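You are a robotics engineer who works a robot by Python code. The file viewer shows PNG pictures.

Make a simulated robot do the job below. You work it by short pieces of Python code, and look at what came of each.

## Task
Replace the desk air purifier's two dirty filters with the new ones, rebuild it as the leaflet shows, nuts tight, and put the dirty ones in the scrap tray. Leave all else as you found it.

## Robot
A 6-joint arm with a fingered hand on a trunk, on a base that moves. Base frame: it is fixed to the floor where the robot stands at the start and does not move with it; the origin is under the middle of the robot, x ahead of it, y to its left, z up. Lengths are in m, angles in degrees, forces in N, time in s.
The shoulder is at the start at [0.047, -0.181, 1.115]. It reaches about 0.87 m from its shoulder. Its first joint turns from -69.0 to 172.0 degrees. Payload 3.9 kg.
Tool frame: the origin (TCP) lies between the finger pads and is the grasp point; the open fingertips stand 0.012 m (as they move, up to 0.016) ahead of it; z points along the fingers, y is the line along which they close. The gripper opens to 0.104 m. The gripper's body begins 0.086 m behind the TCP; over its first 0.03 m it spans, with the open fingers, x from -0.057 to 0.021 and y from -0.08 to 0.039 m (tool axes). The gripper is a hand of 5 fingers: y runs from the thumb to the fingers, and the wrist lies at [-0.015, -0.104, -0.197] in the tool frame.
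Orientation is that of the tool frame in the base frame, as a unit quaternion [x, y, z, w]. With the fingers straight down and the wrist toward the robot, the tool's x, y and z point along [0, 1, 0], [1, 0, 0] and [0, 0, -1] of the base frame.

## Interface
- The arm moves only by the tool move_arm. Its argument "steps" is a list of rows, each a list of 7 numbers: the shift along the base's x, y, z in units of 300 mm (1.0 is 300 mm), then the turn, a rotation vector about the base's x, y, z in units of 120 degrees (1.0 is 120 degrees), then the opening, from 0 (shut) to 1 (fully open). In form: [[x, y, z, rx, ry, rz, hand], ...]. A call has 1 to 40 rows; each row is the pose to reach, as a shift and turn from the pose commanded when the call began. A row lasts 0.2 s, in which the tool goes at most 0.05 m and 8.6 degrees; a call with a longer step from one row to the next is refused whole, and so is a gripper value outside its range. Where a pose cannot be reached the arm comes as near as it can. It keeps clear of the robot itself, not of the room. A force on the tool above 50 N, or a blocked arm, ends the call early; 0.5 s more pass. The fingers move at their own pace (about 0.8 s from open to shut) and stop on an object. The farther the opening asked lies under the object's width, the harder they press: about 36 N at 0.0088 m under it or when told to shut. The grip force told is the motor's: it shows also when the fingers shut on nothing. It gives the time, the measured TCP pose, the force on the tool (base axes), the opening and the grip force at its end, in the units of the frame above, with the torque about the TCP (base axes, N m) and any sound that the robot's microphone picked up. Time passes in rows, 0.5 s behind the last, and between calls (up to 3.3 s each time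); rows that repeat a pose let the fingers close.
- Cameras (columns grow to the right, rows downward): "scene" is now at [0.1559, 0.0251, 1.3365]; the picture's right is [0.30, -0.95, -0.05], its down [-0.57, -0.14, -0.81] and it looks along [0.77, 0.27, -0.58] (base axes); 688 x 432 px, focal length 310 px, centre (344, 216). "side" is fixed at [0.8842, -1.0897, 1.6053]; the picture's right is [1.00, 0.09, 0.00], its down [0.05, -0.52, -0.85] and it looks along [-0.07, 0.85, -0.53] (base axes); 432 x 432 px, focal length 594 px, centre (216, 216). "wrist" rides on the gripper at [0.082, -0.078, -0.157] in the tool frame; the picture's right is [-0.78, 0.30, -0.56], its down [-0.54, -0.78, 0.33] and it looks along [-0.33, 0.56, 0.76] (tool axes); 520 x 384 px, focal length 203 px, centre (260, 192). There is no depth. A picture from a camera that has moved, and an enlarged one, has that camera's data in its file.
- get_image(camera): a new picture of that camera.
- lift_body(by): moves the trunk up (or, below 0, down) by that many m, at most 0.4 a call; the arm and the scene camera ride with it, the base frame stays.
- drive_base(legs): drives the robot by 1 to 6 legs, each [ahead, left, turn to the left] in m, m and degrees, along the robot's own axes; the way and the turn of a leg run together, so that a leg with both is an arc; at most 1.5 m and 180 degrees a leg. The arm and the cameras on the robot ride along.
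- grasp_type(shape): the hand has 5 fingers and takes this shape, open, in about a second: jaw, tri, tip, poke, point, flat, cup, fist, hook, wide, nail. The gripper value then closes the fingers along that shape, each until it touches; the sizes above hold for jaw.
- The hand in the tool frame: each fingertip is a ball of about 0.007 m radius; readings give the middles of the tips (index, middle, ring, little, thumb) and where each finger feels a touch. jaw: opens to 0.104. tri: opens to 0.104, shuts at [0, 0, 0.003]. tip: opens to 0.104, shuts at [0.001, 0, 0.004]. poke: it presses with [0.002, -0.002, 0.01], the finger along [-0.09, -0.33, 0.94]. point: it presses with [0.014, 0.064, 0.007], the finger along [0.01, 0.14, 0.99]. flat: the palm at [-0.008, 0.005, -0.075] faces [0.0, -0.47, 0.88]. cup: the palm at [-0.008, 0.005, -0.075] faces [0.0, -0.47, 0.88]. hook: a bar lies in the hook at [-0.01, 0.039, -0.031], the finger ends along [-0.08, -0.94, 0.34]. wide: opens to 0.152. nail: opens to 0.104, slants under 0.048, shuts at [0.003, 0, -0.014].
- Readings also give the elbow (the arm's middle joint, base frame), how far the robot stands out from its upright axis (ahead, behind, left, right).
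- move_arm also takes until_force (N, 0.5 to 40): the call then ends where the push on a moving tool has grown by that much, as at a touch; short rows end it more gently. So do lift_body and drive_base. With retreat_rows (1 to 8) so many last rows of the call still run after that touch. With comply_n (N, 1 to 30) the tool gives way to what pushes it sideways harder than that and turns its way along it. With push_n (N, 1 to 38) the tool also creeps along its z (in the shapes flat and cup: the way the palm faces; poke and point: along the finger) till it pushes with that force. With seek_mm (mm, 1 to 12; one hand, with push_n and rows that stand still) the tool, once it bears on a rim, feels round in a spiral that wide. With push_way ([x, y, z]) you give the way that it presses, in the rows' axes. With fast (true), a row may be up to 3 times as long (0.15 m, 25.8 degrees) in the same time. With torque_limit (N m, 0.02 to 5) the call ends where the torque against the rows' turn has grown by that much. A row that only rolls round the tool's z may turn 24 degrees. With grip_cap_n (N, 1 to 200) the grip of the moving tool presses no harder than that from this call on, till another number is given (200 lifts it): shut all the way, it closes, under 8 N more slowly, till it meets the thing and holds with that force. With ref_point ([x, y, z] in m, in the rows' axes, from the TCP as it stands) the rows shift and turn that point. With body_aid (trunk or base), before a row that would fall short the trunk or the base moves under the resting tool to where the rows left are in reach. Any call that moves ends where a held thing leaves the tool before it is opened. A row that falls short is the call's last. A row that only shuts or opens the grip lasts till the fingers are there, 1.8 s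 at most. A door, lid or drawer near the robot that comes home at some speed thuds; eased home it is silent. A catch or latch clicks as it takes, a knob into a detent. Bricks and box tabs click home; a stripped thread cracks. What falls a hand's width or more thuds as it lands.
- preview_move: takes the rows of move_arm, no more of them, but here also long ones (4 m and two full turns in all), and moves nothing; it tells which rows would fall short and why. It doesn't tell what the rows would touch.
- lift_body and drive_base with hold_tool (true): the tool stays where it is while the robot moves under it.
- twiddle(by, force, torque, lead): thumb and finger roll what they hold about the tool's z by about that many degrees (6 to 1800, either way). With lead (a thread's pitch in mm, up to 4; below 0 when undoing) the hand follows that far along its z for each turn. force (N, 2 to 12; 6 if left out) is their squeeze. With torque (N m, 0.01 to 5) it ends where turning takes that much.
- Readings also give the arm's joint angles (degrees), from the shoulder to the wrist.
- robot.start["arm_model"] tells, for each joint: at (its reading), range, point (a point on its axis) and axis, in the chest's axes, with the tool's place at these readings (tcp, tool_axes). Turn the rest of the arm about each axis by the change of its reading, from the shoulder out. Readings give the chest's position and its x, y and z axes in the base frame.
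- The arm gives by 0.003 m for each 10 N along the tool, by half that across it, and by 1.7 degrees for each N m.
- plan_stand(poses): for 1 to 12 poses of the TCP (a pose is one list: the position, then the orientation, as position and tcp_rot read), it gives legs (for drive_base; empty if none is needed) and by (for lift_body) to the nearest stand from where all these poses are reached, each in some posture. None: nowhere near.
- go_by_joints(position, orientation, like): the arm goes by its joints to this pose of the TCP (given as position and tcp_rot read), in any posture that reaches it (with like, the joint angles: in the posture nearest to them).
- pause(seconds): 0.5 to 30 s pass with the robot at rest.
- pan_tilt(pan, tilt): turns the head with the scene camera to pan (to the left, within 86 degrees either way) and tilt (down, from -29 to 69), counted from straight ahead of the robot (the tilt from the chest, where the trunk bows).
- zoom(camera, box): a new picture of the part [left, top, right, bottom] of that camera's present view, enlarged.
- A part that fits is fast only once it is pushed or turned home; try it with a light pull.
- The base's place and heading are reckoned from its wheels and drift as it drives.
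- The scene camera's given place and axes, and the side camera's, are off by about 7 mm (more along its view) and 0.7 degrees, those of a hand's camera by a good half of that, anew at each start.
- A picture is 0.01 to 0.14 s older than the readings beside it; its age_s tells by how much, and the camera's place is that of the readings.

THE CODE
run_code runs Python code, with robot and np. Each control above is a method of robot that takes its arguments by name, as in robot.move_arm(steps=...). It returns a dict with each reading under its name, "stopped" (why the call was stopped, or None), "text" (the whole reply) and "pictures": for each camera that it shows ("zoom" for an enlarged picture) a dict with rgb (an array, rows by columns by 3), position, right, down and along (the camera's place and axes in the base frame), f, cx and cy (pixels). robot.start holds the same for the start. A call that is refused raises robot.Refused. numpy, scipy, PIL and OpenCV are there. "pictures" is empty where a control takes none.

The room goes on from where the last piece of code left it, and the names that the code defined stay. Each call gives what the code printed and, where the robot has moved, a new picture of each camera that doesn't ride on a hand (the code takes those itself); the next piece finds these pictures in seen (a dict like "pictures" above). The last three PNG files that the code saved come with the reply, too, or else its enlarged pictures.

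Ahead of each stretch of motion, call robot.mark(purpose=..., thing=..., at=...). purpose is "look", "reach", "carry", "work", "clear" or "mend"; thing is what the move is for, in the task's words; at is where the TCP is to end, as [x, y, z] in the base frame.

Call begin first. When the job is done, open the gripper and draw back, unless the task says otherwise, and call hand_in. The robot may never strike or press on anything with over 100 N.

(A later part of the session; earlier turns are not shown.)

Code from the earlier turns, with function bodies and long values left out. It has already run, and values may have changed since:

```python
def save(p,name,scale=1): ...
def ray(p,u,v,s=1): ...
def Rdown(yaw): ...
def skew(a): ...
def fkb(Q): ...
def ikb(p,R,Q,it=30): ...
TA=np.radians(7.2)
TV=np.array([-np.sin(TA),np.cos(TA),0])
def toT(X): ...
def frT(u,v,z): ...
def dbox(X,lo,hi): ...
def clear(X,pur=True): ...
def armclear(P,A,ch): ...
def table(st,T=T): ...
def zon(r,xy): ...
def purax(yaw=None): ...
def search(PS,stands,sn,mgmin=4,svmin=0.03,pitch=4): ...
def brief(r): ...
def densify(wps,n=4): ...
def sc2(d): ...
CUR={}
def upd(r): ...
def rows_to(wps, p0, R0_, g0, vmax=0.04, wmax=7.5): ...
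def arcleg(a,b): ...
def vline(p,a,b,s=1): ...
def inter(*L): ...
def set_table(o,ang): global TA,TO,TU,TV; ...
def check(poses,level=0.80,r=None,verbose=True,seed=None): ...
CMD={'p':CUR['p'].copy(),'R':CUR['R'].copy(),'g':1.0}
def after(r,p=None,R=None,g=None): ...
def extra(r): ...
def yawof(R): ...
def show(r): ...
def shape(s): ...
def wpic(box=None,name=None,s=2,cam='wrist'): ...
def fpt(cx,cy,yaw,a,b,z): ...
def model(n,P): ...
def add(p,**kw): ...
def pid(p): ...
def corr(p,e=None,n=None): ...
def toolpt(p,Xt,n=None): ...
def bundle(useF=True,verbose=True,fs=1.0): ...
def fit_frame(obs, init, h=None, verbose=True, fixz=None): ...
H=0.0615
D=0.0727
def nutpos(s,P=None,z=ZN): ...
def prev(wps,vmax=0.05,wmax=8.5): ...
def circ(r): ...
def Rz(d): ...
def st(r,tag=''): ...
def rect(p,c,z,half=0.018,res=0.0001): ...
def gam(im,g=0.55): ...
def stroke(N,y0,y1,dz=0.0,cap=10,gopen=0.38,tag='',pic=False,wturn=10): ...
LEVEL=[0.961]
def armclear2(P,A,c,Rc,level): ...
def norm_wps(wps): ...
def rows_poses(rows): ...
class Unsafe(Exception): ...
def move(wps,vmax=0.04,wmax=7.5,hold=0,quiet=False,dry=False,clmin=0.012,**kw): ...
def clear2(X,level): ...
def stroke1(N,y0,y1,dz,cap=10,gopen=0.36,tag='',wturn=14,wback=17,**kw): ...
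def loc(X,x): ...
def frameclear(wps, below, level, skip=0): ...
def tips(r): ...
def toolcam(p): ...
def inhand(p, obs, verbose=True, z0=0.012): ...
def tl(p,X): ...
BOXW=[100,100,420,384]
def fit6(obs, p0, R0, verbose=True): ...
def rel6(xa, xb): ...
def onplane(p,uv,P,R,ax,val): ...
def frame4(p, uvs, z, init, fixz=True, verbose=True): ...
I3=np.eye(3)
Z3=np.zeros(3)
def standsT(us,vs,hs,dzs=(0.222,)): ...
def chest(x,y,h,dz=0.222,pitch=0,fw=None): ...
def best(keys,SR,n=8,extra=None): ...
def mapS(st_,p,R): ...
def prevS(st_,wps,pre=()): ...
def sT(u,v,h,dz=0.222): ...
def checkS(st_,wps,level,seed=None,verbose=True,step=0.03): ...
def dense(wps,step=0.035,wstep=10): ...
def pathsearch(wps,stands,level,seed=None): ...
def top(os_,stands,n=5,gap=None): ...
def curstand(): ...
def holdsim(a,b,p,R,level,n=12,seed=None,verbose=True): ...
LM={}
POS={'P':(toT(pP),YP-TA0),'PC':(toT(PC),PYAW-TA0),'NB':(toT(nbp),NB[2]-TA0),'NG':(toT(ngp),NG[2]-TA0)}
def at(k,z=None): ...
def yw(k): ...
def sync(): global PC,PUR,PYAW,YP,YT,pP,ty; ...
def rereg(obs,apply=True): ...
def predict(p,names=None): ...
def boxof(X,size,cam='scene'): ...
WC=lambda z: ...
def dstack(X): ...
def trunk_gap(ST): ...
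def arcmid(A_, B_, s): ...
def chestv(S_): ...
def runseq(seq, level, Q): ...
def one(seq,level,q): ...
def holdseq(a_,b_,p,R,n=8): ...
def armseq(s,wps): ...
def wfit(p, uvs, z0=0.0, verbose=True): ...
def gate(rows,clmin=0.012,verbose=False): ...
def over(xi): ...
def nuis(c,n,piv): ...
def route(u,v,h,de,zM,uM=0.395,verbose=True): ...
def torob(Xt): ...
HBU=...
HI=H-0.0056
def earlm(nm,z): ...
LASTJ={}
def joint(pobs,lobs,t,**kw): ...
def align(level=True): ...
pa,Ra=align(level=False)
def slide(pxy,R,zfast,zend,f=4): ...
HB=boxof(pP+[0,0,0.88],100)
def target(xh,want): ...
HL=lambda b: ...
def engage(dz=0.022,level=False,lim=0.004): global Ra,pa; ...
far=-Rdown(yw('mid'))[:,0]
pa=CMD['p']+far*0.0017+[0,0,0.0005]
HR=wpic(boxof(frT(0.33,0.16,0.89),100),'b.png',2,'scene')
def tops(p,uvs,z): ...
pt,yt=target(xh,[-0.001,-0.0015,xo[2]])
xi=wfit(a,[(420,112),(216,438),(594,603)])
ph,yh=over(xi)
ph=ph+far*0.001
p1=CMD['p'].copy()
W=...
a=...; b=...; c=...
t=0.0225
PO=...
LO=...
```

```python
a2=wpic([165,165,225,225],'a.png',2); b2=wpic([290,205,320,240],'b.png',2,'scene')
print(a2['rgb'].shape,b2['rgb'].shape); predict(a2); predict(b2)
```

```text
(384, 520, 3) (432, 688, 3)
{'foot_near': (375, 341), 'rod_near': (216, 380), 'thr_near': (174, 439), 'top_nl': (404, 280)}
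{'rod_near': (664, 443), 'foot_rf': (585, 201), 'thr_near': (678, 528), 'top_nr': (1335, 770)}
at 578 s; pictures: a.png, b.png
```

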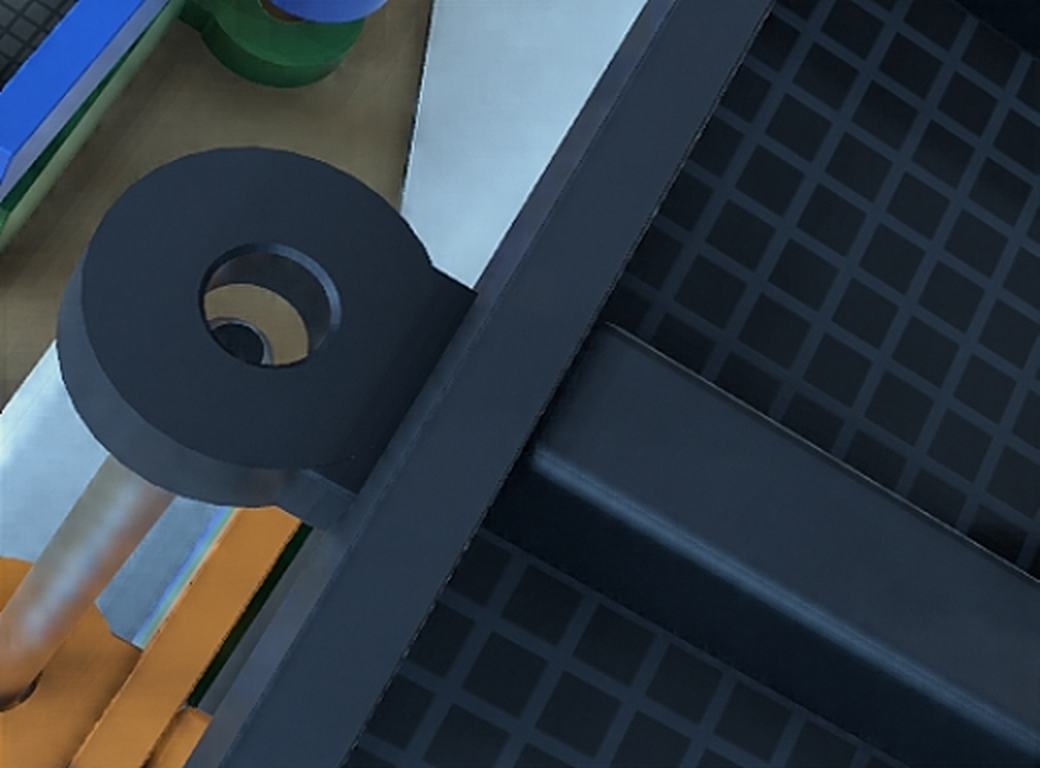

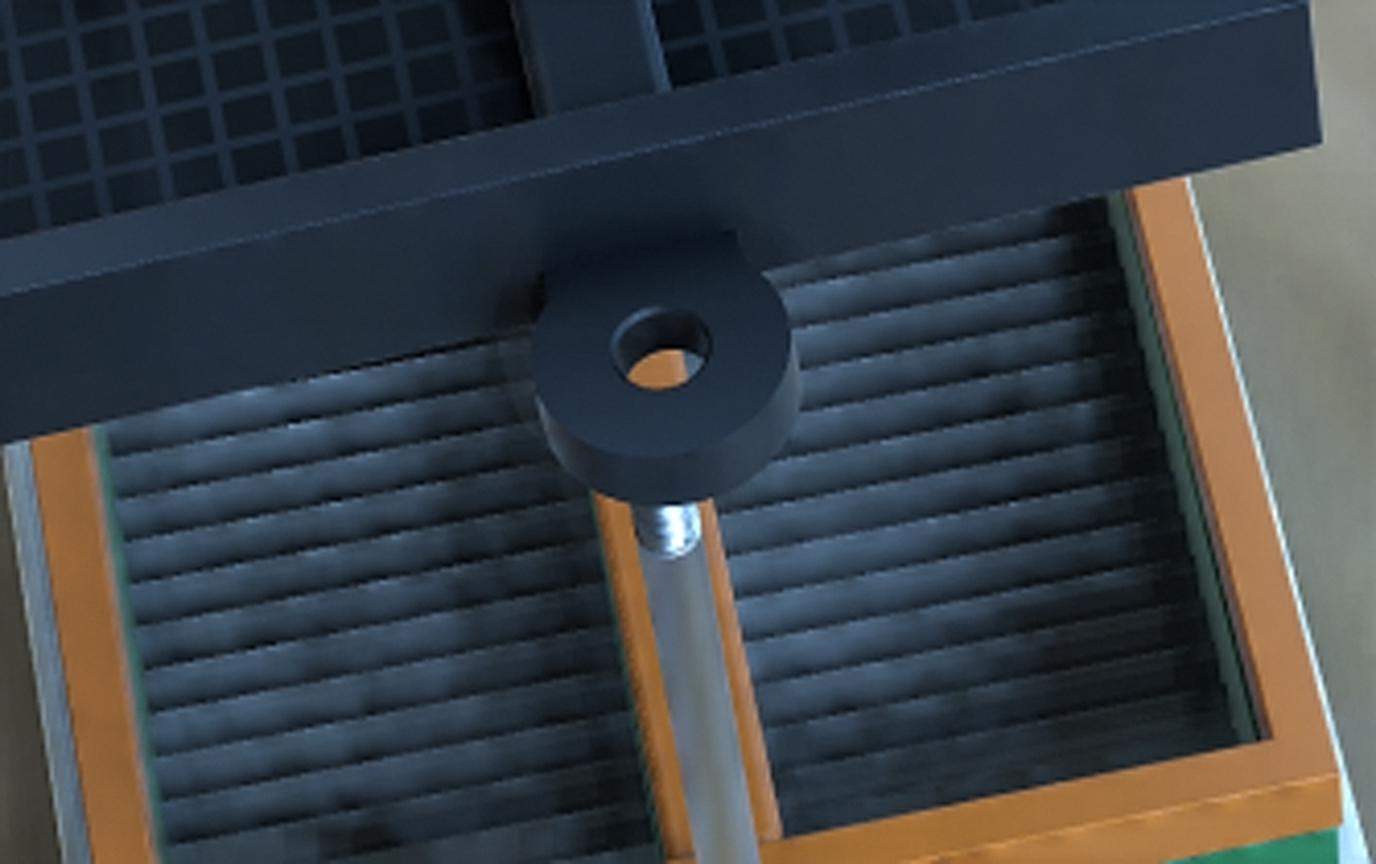

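```python
PO2=[o for o in PO if o[2] not in ((486,543),(289,241))]+[(a2,(D,0,0.0145),(269.5,304.5)),(b2,(D,0,0.0145),(661,347))]
LO2=[o for o in LO if o[1]!='rod_near' or o[0] is HR]+[(a2,'rod_near',(232,358))]
joint(PO2,LO2,t)
print(far)
```

```text
res [[-0.5, -0.1], [0.3, -0.9], [-0.1, -0.6], [-0.1, 0.0], [1.0, 0.4], [-0.2, 0.3], [0.2, -0.3], [-0.1, 0.5], [-1.2, -0.4], [-0.3, -0.3], [0.7, 0.5], [-0.1, 0.4], [-0.3, -0.1], [-0.8, 3.0], [0.3, 0.1], [0.3, 0.7], [0.5, -0.5], [0.4, 0.6], [0.4, 0.0], [-0.2, 0.1], [-0.6, -0.6], [-0.7, -0.4], [-0.7, -1.0], [0.9, 0.6], [0.6, 0.3], [-0.0, -0.6]]
in hand mm [-0.5 -2.2 -2.2] deg [ 1.7 -0.  -0.6] world tilt [ 1.7 -0.5]
rod-hole near [-1.9  0.5 -6.4] far [ 0.4 -1.  -6.6] shift [-0.7 -0.3 -6.5] yaw -1.04
[0.3396 0.9406 0.    ]
at 578 s; pictures: none, as the robot has not moved
```

```python
LASTJ['d']=LASTJ['d']+far*0.0004
robot.mark(purpose='carry',thing='black carbon filter',at=[float(CUR['p'][0]),float(CUR['p'][1]),0.8996])
r=engage(dz=0.024)
if not r['stopped']:
    r=slide(pa,Ra,0.913,0.893)
a=wpic(BOXW,'a.png'); b=wpic(HBU,'b.png',2,'scene')
```

```text
to [ 0.781  -0.0738  1.0005] 159.5242675346953 [ 0.  0. -1.]
t 581.5 p [ 0.7804 -0.0746  0.9771] yaw 159.6 z-axis [-0.002  0.003 -1.   ] F [-0.8, 0.8, -1.9] T [0.04, 0.01, 0.02] w 0.0077 gf 14.1 q [18.7, 25.4, 0.0, 103.4, 58.7, -97.2, -46.8]
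    mean force: [-0.33, 0.01, -0.96]
    fingertips: [[0.0077, 0.0091, 0.0039], [-0.0087, 0.0098, 0.0035], [-0.0254, -0.0053, -0.0653], [-0.0372, -0.0046, -0.07], [0.0001, -0.0132, 0.0037]]
    touch: [[0.0081, 0.0039, 0.0042], [-0.0089, 0.0051, 0.004], -, -, [-0.0002, -0.0072, 0.0028]]
    joints allow a turn about the tool's z of: [110.0, -30.0]
   tips [[0.0077, 0.0091, 0.0039], [-0.0087, 0.0098, 0.0035], [-0.0254, -0.0053, -0.0653], [0.0001, -0.0132, 0.0037]] ['touch: [[0.0081, 0.0039, 0.0042], [-0.0089, 0.0051, 0.004], -, -, [-0.0002, -0.0072, 0.0028]]'] F [-0.33, 0.01, -0.96] w 0.0077 gf 14.1 p [ 0.7804 -0.0746  0.9771]
   tips [[0.0083, 0.0081, 0.0029], [-0.0087, 0.0098, 0.0035], [-0.0254, -0.0053, -0.0653], [0.0001, -0.0134, 0.0019]] ['touch: [[0.0076, 0.0039, 0.0027], [-0.0088, 0.004, 0.0035], -, -, [-0.0001, -0.0076, 0.0021]]'] F [-0.6, -0.1, -0.6] w 0.0087 gf 14.1 p [ 0.781  -0.0728  0.9122]
t 586.1 p [ 0.78   -0.0738  0.8997] yaw 159.6 z-axis [-0.002  0.003 -1.   ] F [-0.5, 0.5, 0.3] T [0.01, 0.02, 0.02] w 0.0089 gf 13.2 q [15.8, 21.2, 0.0, 93.6, 53.7, -89.7, -56.9]
    fingertips: [[0.0079, 0.0082, 0.0027], [-0.0095, 0.0097, 0.0022], [-0.0254, -0.0053, -0.0653], [-0.0372, -0.0046, -0.07], [0.0001, -0.0134, 0.0019]]
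    touch: [[0.0078, 0.0042, 0.0032], [-0.0094, 0.0047, 0.0016], -, -, [-0.0009, -0.008, 0.0024]]
    joints allow a turn about the tool's z of: [120.0, -40.0]
    stopped in row 5: the force on the tool changed by as much as was asked; the commanded pose now lies on the row's line, as far along as the tool got
   tips [[0.0079, 0.0082, 0.0027], [-0.0095, 0.0097, 0.0022], [-0.0254, -0.0053, -0.0653], [0.0001, -0.0134, 0.0019]] ['touch: [[0.0078, 0.0042, 0.0032], [-0.0094, 0.0047, 0.0016], -, -, [-0.0009, -0.008, 0.0024]]'] F [-0.5, 0.5, 0.3] w 0.0089 gf 13.2 p [ 0.78   -0.0738  0.8997]
at 586 s; pictures: scene, side, a.png, b.png
```

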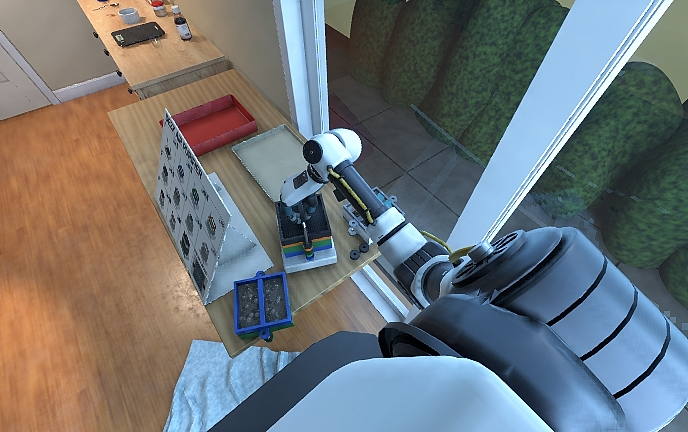

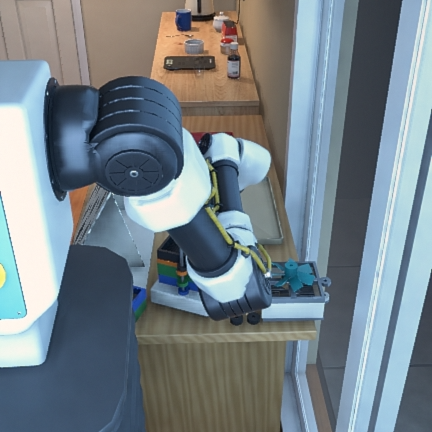

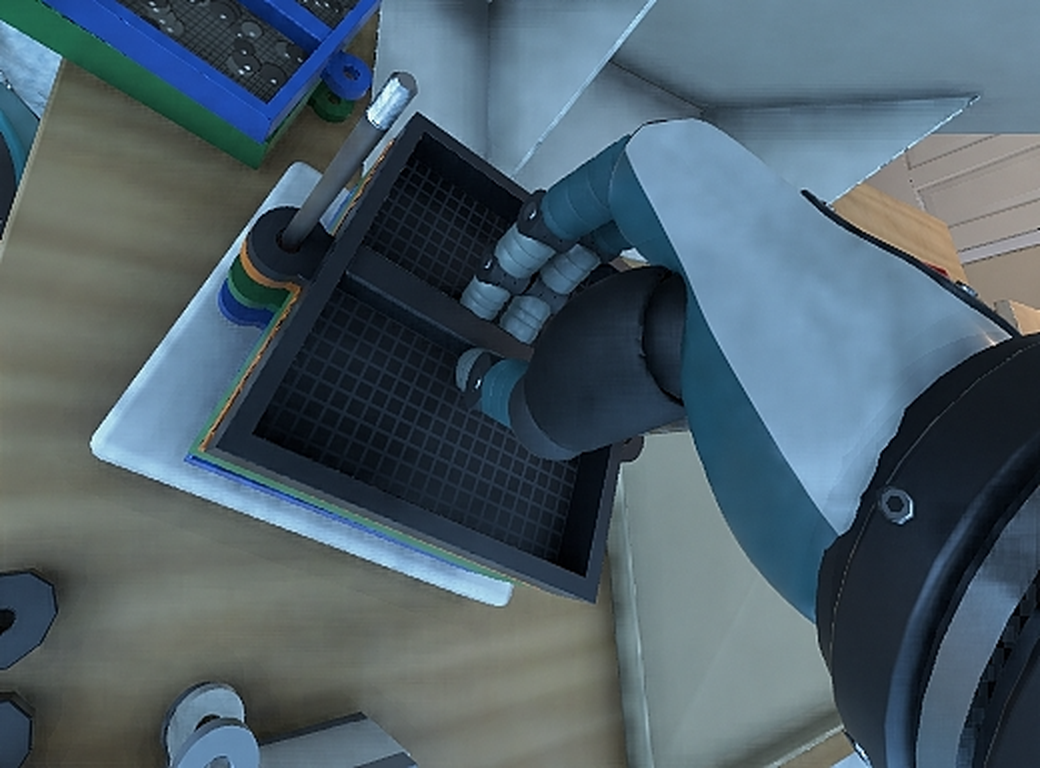

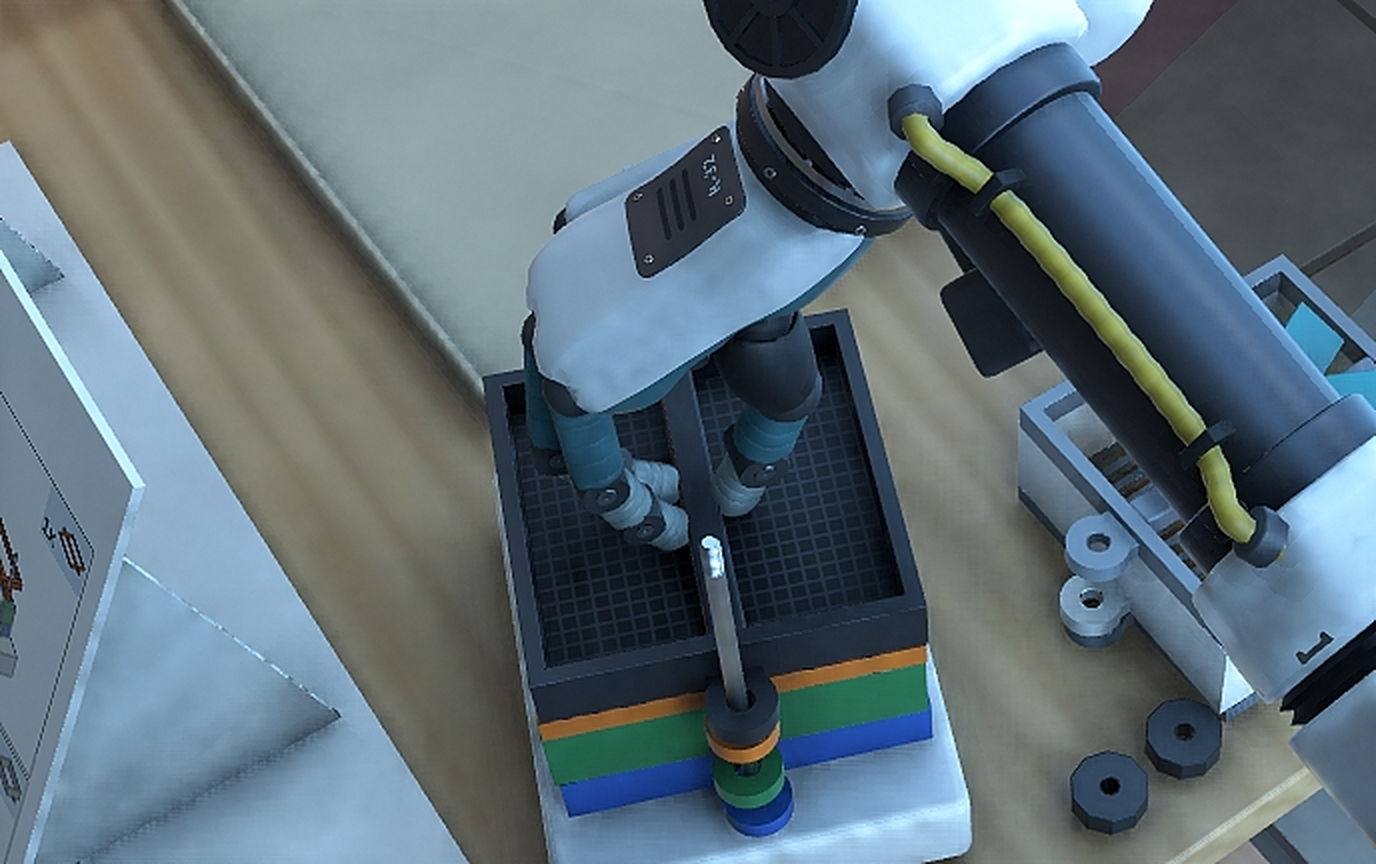

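```python
A=at('mount',0); YT=yw('mount'); print(A,YT)
LEVEL[0]=0.902
p0=CMD['p'].copy(); R0_=CMD['R'].copy()
W=[(p0+[0,0,0.001],R0_,0.28),(p0+[0,0,0.001],R0_,0.28)]
W1=[(p0*[1,1,0]+[0,0,0.975],R0_,0.28),(frT(0.325,0.16,0.997),Rdown(150),0.28),(frT(0.39,0.18,0.995),Rdown(125),0.4),(frT(0.465,0.21,0.97),Rdown(97),0.7),(frT(0.495,0.185,0.925),Rdown(YT),1.0)]
move(W[:1]+W1,dry='v')
```

```text
[ 0.9777 -0.1208  0.    ] 92.25830775478633
[0.301 0.149 0.901] [ 16.  21.   0.  93.  54. -89. -57.] elT [ 0.36 -0.19  1.06] err 0.000 cl 0.076 mg 26 sv 0.112
[0.301 0.149 0.938] [ 17.  23.   0.  98.  56. -93. -52.] elT [ 0.37 -0.19  1.06] err 0.000 cl 0.104 mg 22 sv 0.106
[0.301 0.149 0.975] [ 19.  25.   0. 102.  59. -96. -48.] elT [ 0.38 -0.18  1.07] err 0.000 cl 0.109 mg 19 sv 0.099
[0.313 0.155 0.986] [ 19.  28.   0. 103.  59. -95. -43.] elT [ 0.39 -0.18  1.08] err 0.000 cl 0.098 mg 20 sv 0.096
[0.325 0.16  0.997] [ 19.  30.   0. 104.  59. -93. -38.] elT [ 0.4  -0.18  1.08] err 0.000 cl 0.088 mg 22 sv 0.094
[0.341 0.165 0.996] [ 18.  32.   0. 104.  58. -89. -34.] elT [ 0.41 -0.19  1.09] err 0.000 cl 0.077 mg 26 sv 0.092
[0.358 0.17  0.996] [ 17.  33.   0. 104.  56. -86. -29.] elT [ 0.42 -0.19  1.09] err 0.000 cl 0.068 mg 29 sv 0.091
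[0.374 0.175 0.996] [ 16.  35.   0. 103.  54. -83. -24.] elT [ 0.43 -0.2   1.09] err 0.000 cl 0.062 mg 32 sv 0.090
[0.39  0.18  0.995] [ 15.  36.   0. 102.  51. -80. -19.] elT [ 0.43 -0.2   1.1 ] err 0.000 cl 0.056 mg 35 sv 0.090
[0.409 0.188 0.989] [ 15.  36.   0. 100.  48. -78. -14.] elT [ 0.43 -0.2   1.1 ] err 0.000 cl 0.055 mg 37 sv 0.092
[0.427 0.195 0.982] [ 15.  36.   0.  98.  44. -75. -10.] elT [ 0.43 -0.2   1.1 ] err 0.000 cl 0.056 mg 40 sv 0.094
[0.446 0.202 0.976] [ 16.  35.   0.  95.  39. -73.  -5.] elT [ 0.43 -0.2   1.09] err 0.000 cl 0.059 mg 42 sv 0.097
[0.465 0.21  0.97 ] [ 17.  35.   0.  92.  35. -71.   0.] elT [ 0.43 -0.19  1.09] err 0.000 cl 0.062 mg 44 sv 0.100
[0.48  0.197 0.948] [ 13.  36.   0.  91.  35. -67.   2.] elT [ 0.44 -0.21  1.09] err 0.000 cl 0.053 mg 48 sv 0.101
[0.495 0.185 0.925] [ 10.  37.   0.  90.  35. -63.   4.] elT [ 0.44 -0.23  1.09] err 0.000 cl 0.042 mg 52 sv 0.101
True err 0.0000 cl 0.042 mg 18.6 sv 0.090 | every row is in reach 15 rows
at 586 s; pictures: scene, side
```

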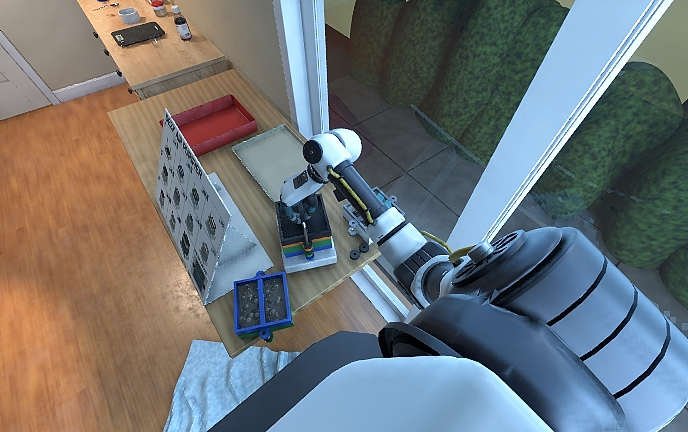

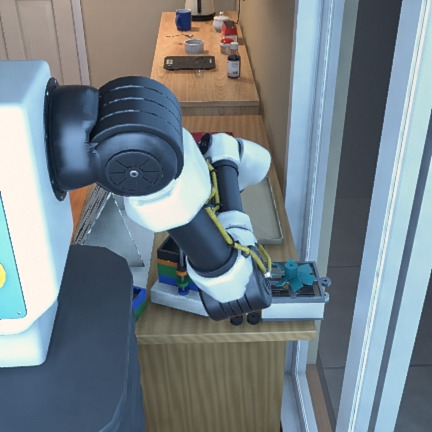

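```python
robot.mark(purpose='clear',thing='black carbon filter',at=[float(p0[0]),float(p0[1]),0.975])
r=move([(p0,R0_,0.28)]+W1[:1],quiet=True)
robot.mark(purpose='reach',thing='motor mount with fan',at=[float(A[0]),float(A[1]),0.8305])
r=move(W1[1:]+[(A+TV*0.05+[0,0,0.905],Rdown(YT),1.0)][:0])
r=shape('wide'); tips(r)
a=wpic(None,'a.png'); b=wpic(HBU,'b.png',2,'scene'); predict(a)
```

```text
t 590.8 p [ 0.9727 -0.0272  0.9255] yaw 92.3 z-axis [ 0.  0. -1.] F [-0.7, -0.4, -0.1] T [-0.02, 0.04, 0.0] w 0.0988 gf 0.0 q [9.4, 37.6, 0.0, 91.1, 34.6, -63.3, 4.6]
    fingertips: [[0.0089, 0.0583, 0.0028], [-0.009, 0.0593, 0.0036], [-0.0252, -0.0071, -0.0551], [-0.0353, -0.0085, -0.0614], [0.0008, -0.0603, 0.0009]]
    joints allow a turn about the tool's z of: [140.0, -80.0]
t 591.7 p [ 0.9726 -0.0258  0.9246] yaw 92.3 z-axis [ 0.    -0.002 -1.   ] F [-0.2, -0.6, -0.5] T [0.03, -0.01, 0.0] w 0.1503 gf 0.1 q [9.5, 37.4, 0.0, 90.8, 34.6, -63.3, 4.4]
    fingertips: [[0.0055, 0.0814, -0.0141], [-0.0112, 0.0808, -0.0125], [-0.0285, 0.0786, -0.0142], [-0.0464, 0.0685, -0.0282], [0.0007, -0.0834, -0.0148]]
   tips [[0.0055, 0.0814, -0.0141], [-0.0112, 0.0808, -0.0125], [-0.0285, 0.0786, -0.0142], [0.0007, -0.0834, -0.0148]] [] F [-0.2, -0.6, -0.5] w 0.1503 gf 0.1 p [ 0.9726 -0.0258  0.9246]
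{'foot_far': (302, 10), 'nut2': (84, 746), 'mount_fl': (306, 487), 'orange_fl': (395, 324), 'orange_fr': (521, 410), 'rod_far': (146, 24), 'foot_rf': (185, 305), 'thr_far': (153, 70), 'top_fr': (246, 361), 'top_fl': (43, 124)}
at 592 s; pictures: scene, side, a.png, b.png
```

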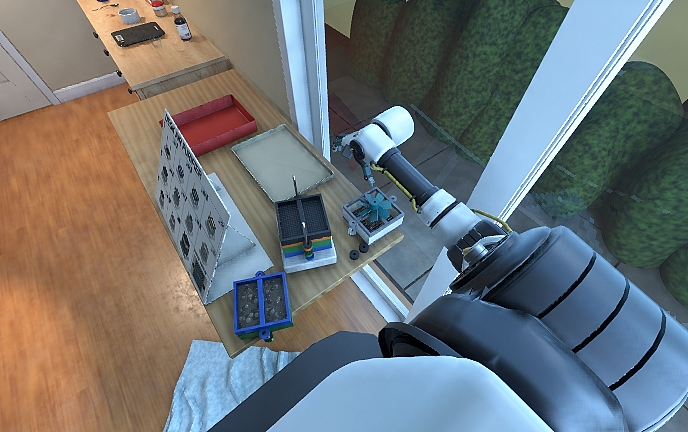

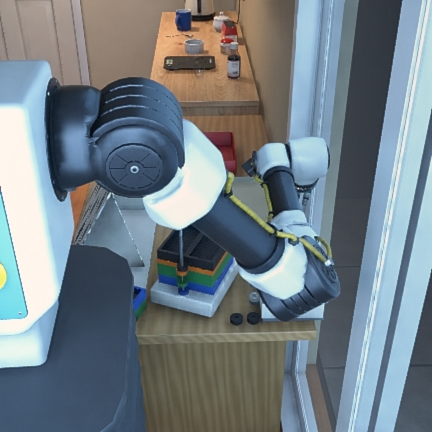

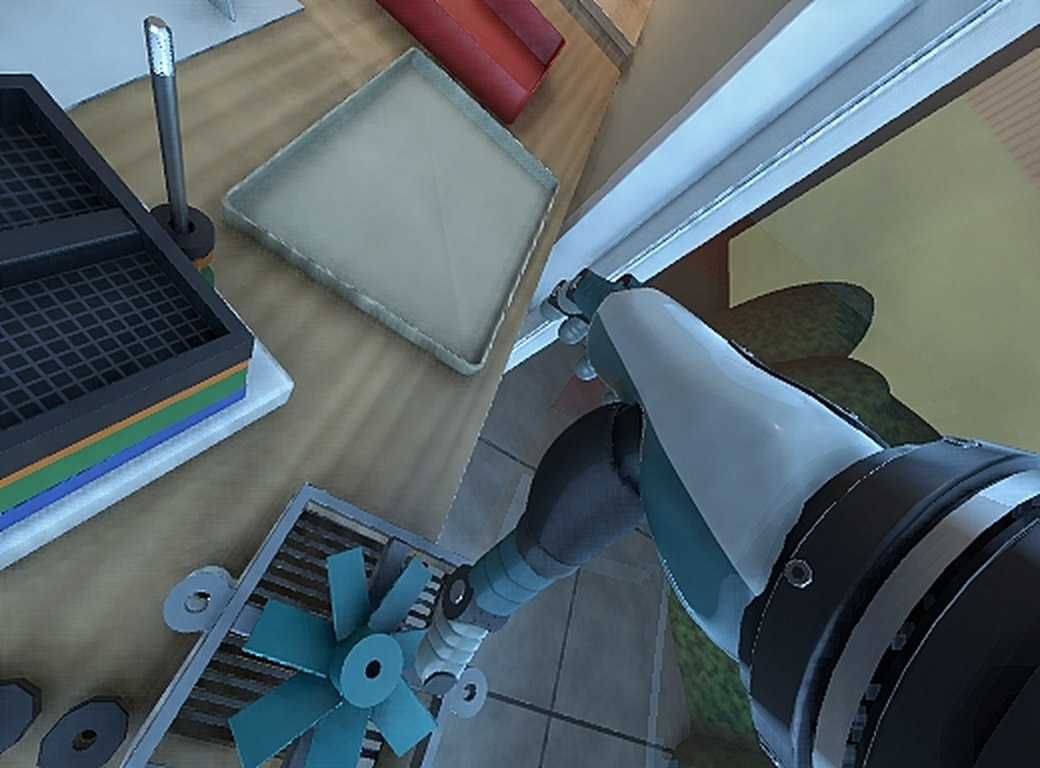

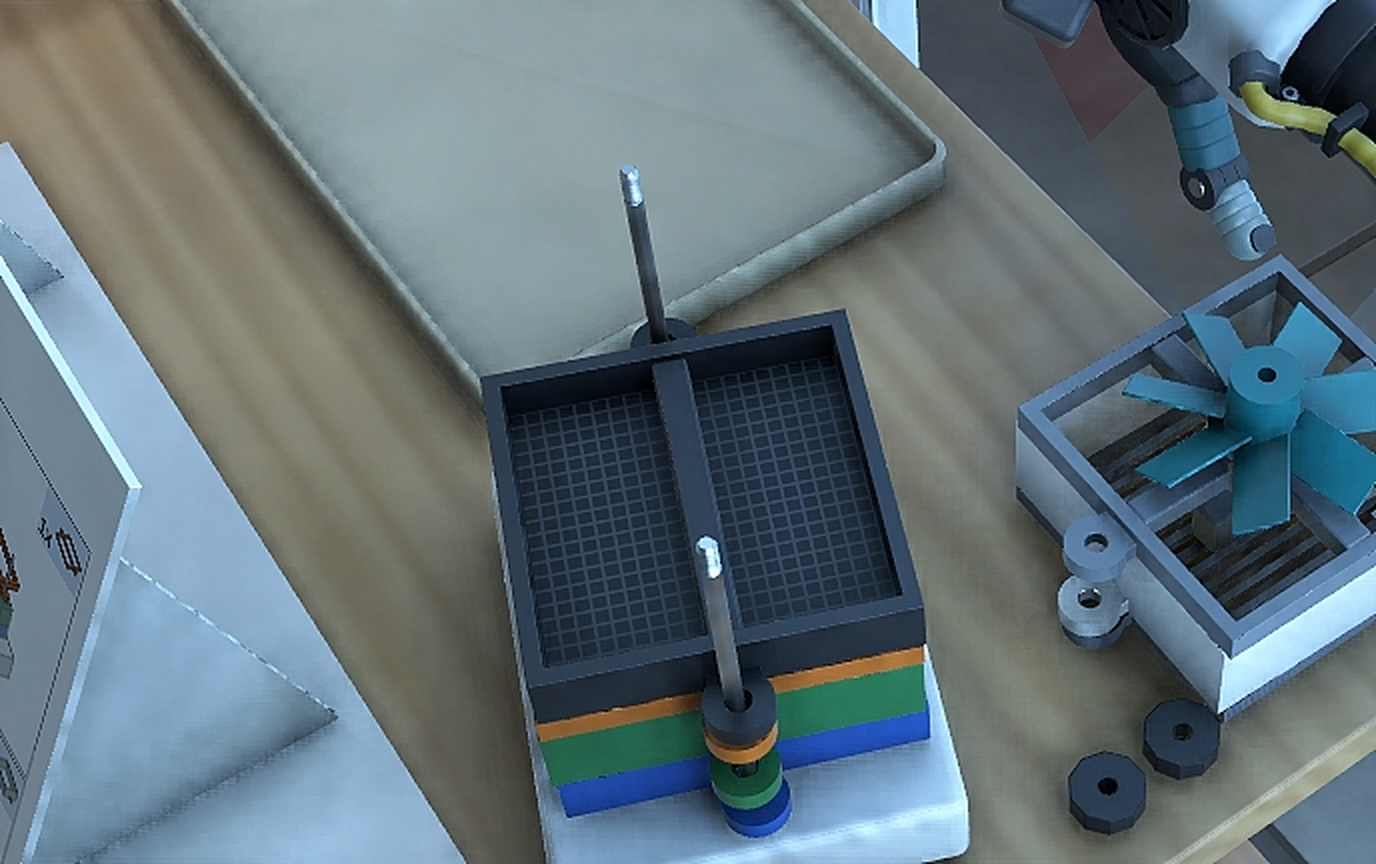

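```python
HR2=b
for nm,p_,uv,z in [('w fl',a,(306,485),0.839),('w earL',a,(198,602),0.835),('w earR',a,(468,693),0.835),('w hub',a,(373,669),0.870),('h fl',b,(1018,407),0.839),('h nl',b,(1231,632),0.839),('h fr',b,(1283,255),0.839),('h earL',b,(1096,542),0.835),('h hub',b,(1267,375),0.870),('w nut2',a,(84,740),0.7945),('h nut2',b,(1182,732),0.7945)]:
    print(nm,toT(onplane(p_,uv,Z3,I3,2,z)).round(4))
def triang(obs):
    A_=[];b_=[]
    for p_,uv in obs:
        o,d=ray(corr(p_),uv[0],uv[1],2); d=d/np.linalg.norm(d); M=np.eye(3)-np.outer(d,d); A_.append(M); b_.append(M@o)
    return np.linalg.lstsq(np.vstack(A_),np.concatenate(b_),rcond=None)[0]
print(toT(triang([(a,(306,485)),(b,(1018,407))])),toT(triang([(a,(198,602)),(b,(1096,542))])),toT(triang([(a,(373,669)),(b,(1267,375))])))
tops(b,[(529,686),(923,607),(845,310),(482,376)],0.902)
print({k:LM[k].round(4) for k in ('top_nl','top_nr','top_fr','top_fl')})
```

```text
w fl [0.4362 0.1521 0.839 ]
w earL [0.4234 0.0912 0.835 ]
w earR [0.5685 0.0881 0.835 ]
w hub [0.4981 0.0894 0.87  ]
h fl [0.4361 0.1515 0.839 ]
h nl [0.4359 0.0318 0.839 ]
h fr [0.56  0.149 0.839]
h earL [0.424  0.0903 0.835 ]
h hub [0.4996 0.0917 0.87  ]
w nut2 [0.4158 0.0315 0.7945]
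h nut2 [0.4163 0.0299 0.7945]
[0.4364 0.1521 0.8383] [0.4238 0.0908 0.8345] [0.497  0.0896 0.8739]
{'top_nl': array([0.2245, 0.1174, 0.902 ]), 'top_nr': array([0.3363, 0.0687, 0.902 ]), 'top_fr': array([0.385 , 0.1813, 0.902 ]), 'top_fl': array([0.2729, 0.2301, 0.902 ])}
at 592 s; pictures: none, as the robot has not moved
```

```python
YT=88.8+np.degrees(TA); G=frT(0.496,0.0922,0.8305)
W=[(G+TV*0.035+[0,0,0.062],Rdown(YT),1.0),(G+TV*0.004+[0,0,0.035],Rdown(YT),0.97),(G+[0,0,0.012],Rdown(YT),0.94),(G,Rdown(YT),0.92)]
move(W,dry='v')
r=move(W,vmax=0.03,hold=1); tips(r)
a=wpic(None,'a.png'); b=wpic(boxof(G,70),'b.png',2,'scene')
```

```text
[0.495 0.156 0.909] [  3.  40.   0.  94.  36. -59.   7.] elT [ 0.46 -0.26  1.09] err 0.000 cl 0.042 mg 50 sv 0.098
[0.496 0.127 0.893] [ -4.  42.   0.  97.  36. -55.  11.] elT [ 0.47 -0.29  1.1 ] err 0.000 cl 0.039 mg 47 sv 0.095
[0.496 0.112 0.879] [ -8.  43.   0.  98.  35. -52.  12.] elT [ 0.47 -0.3   1.1 ] err 0.000 cl 0.036 mg 46 sv 0.094
[0.496 0.096 0.866] [-11.  43.   0.  99.  35. -49.  13.] elT [ 0.47 -0.32  1.1 ] err 0.000 cl 0.034 mg 45 sv 0.091
[0.496 0.092 0.842] [-11.  40.   0.  95.  34. -47.  10.] elT [ 0.46 -0.32  1.09] err 0.000 cl 0.041 mg 49 sv 0.090
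[0.496 0.092 0.83 ] [-10.  39.   0.  93.  33. -46.   8.] elT [ 0.45 -0.32  1.09] err 0.000 cl 0.041 mg 51 sv 0.088
True err 0.0000 cl 0.034 mg 45.4 sv 0.088 | every row is in reach 6 rows
t 594.5 p [ 0.9786 -0.1186  0.8296] yaw 92.3 z-axis [ 0.    -0.002 -1.   ] F [-0.1, -0.7, -0.4] T [-0.01, -0.04, 0.01] w 0.1392 gf 0.1 q [-10.4, 38.8, 0.0, 93.7, 33.3, -45.9, 8.2]
    fingertips: [[0.0054, 0.0758, -0.0082], [-0.0108, 0.0773, -0.008], [-0.0271, 0.0769, -0.011], [-0.0438, 0.0721, -0.0322], [0.0002, -0.0773, -0.0085]]
    joints allow a turn about the tool's z of: [170.0, -100.0]
   tips [[0.0054, 0.0758, -0.0082], [-0.0108, 0.0773, -0.008], [-0.0271, 0.0769, -0.011], [0.0002, -0.0773, -0.0085]] [] F [-0.1, -0.7, -0.4] w 0.1392 gf 0.1 p [ 0.9786 -0.1186  0.8296]
at 595 s; pictures: scene, side, a.png, b.png
```

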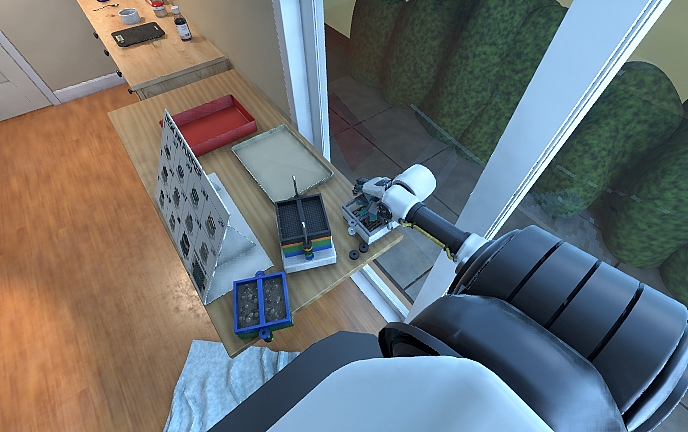

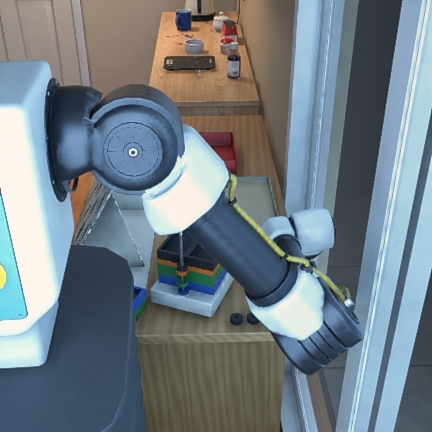

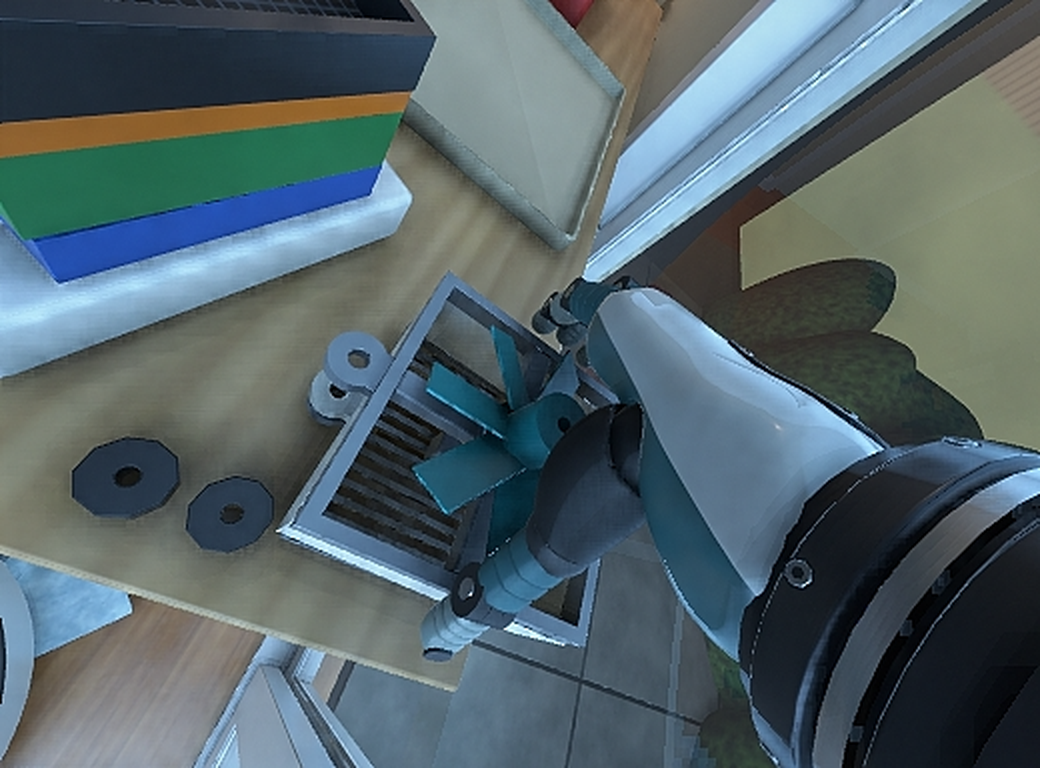

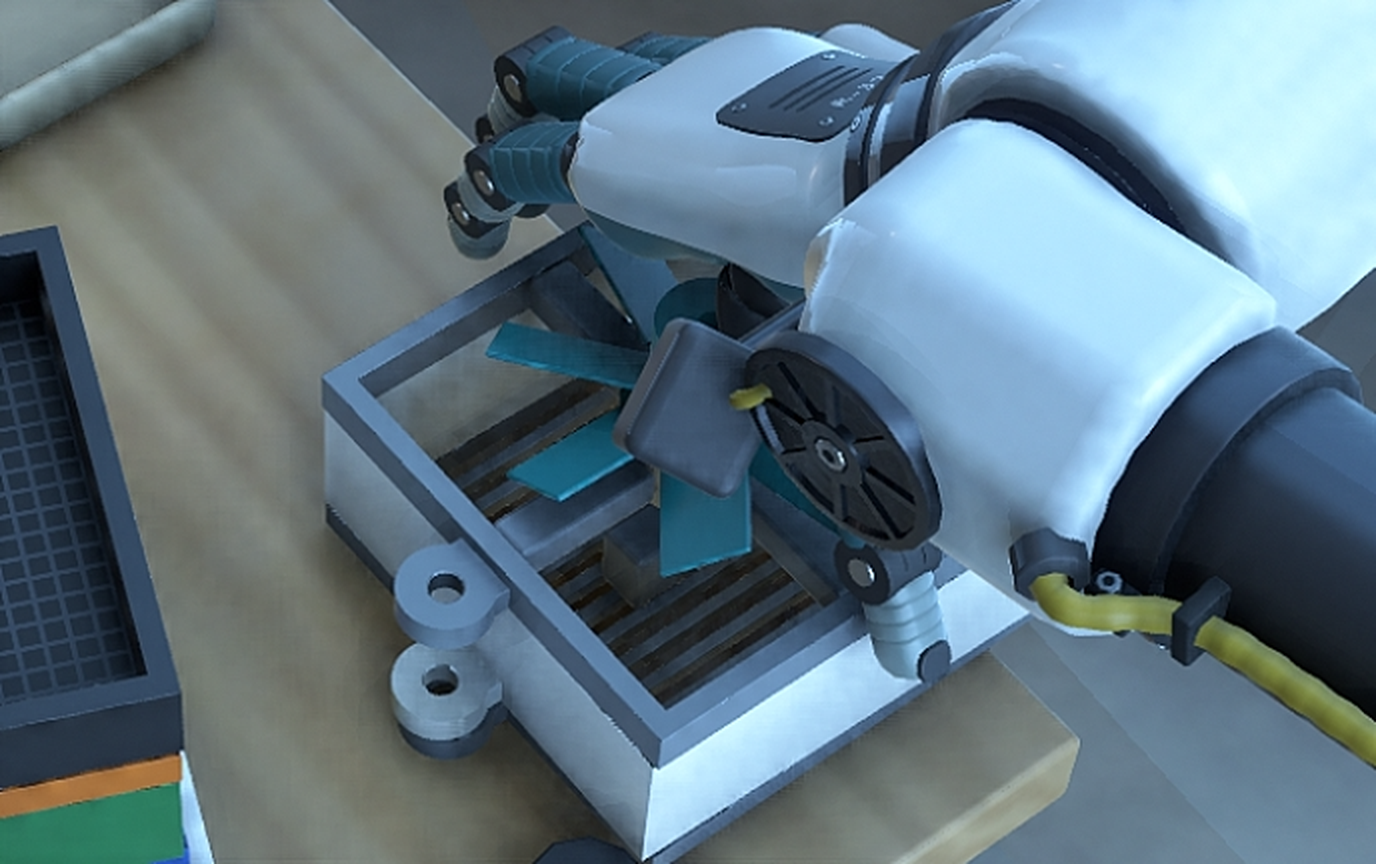

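```python
xh=wfit(a,[(450,272),(283,527),(585,629)],-0.009)
assert np.abs(xh[:2]).max()<0.006
r=move([(CMD['p'],CMD['R'],0.70)],hold=2,grip_cap_n=12,quiet=True); tips(r); print(CMD['p'])
```

```text
tool mm [ 2.7 -0.1 -8.7] deg -1.7 res [-9.9 -4.4  8.  -3.2 -2.2  8.3]
   tips [[0.0057, 0.0663, -0.0016], [-0.0109, 0.066, 0.0004], [-0.0271, 0.0643, -0.0029], [0.0008, -0.0694, -0.0035]] ['touch: [[0.0066, 0.0607, -0.0087], [-0.0111, 0.0596, -0.0002], [-0.0283, 0.0597, -0.0053], -, [0.0007, -0.0625, -0.0107]]'] F [0.16, 0.1, 1.26] w 0.1197 gf 11.8 p [ 0.9784 -0.1189  0.8312]
[ 0.978  -0.1192  0.8305]
at 596 s; pictures: scene, side
```

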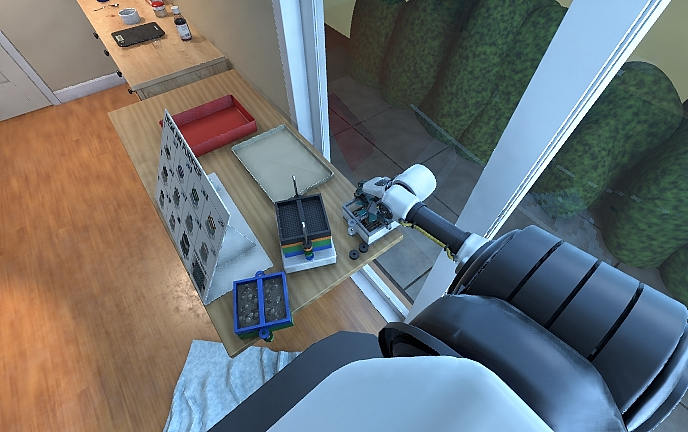

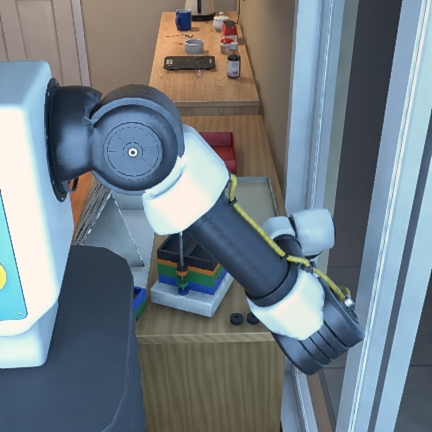

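```python
mid=at('mid',0); robot.mark(purpose='carry',thing='motor mount with fan',at=[float(mid[0]),float(mid[1]),0.907])
r=move([(G+[0,0,0.012],Rdown(YT)),(G+TV*0.003+[0,0,0.032],Rdown(YT))],vmax=0.011,hold=1,quiet=True); tips(r)
a=wpic(BOXW,'a.png'); b=wpic(boxof(G,70),'b.png',2,'scene')
```

```text
tips [[0.0063, 0.0671, -0.0006], [-0.0109, 0.066, 0.0004], [-0.0271, 0.0665, -0.0035], [-0.0009, -0.0708, -0.003]] ['touch: [[0.0075, 0.0604, -0.0079], [-0.012, 0.0598, 0.0003], [-0.0265, 0.0611, -0.0056], -, [-0.0002, -0.0638, -0.0095]]'] F [-0.3, 0.4, -2.4] w 0.1174 gf 12.3 p [ 0.9791 -0.1147  0.8623]
at 597 s; pictures: scene, side, a.png, b.png
```

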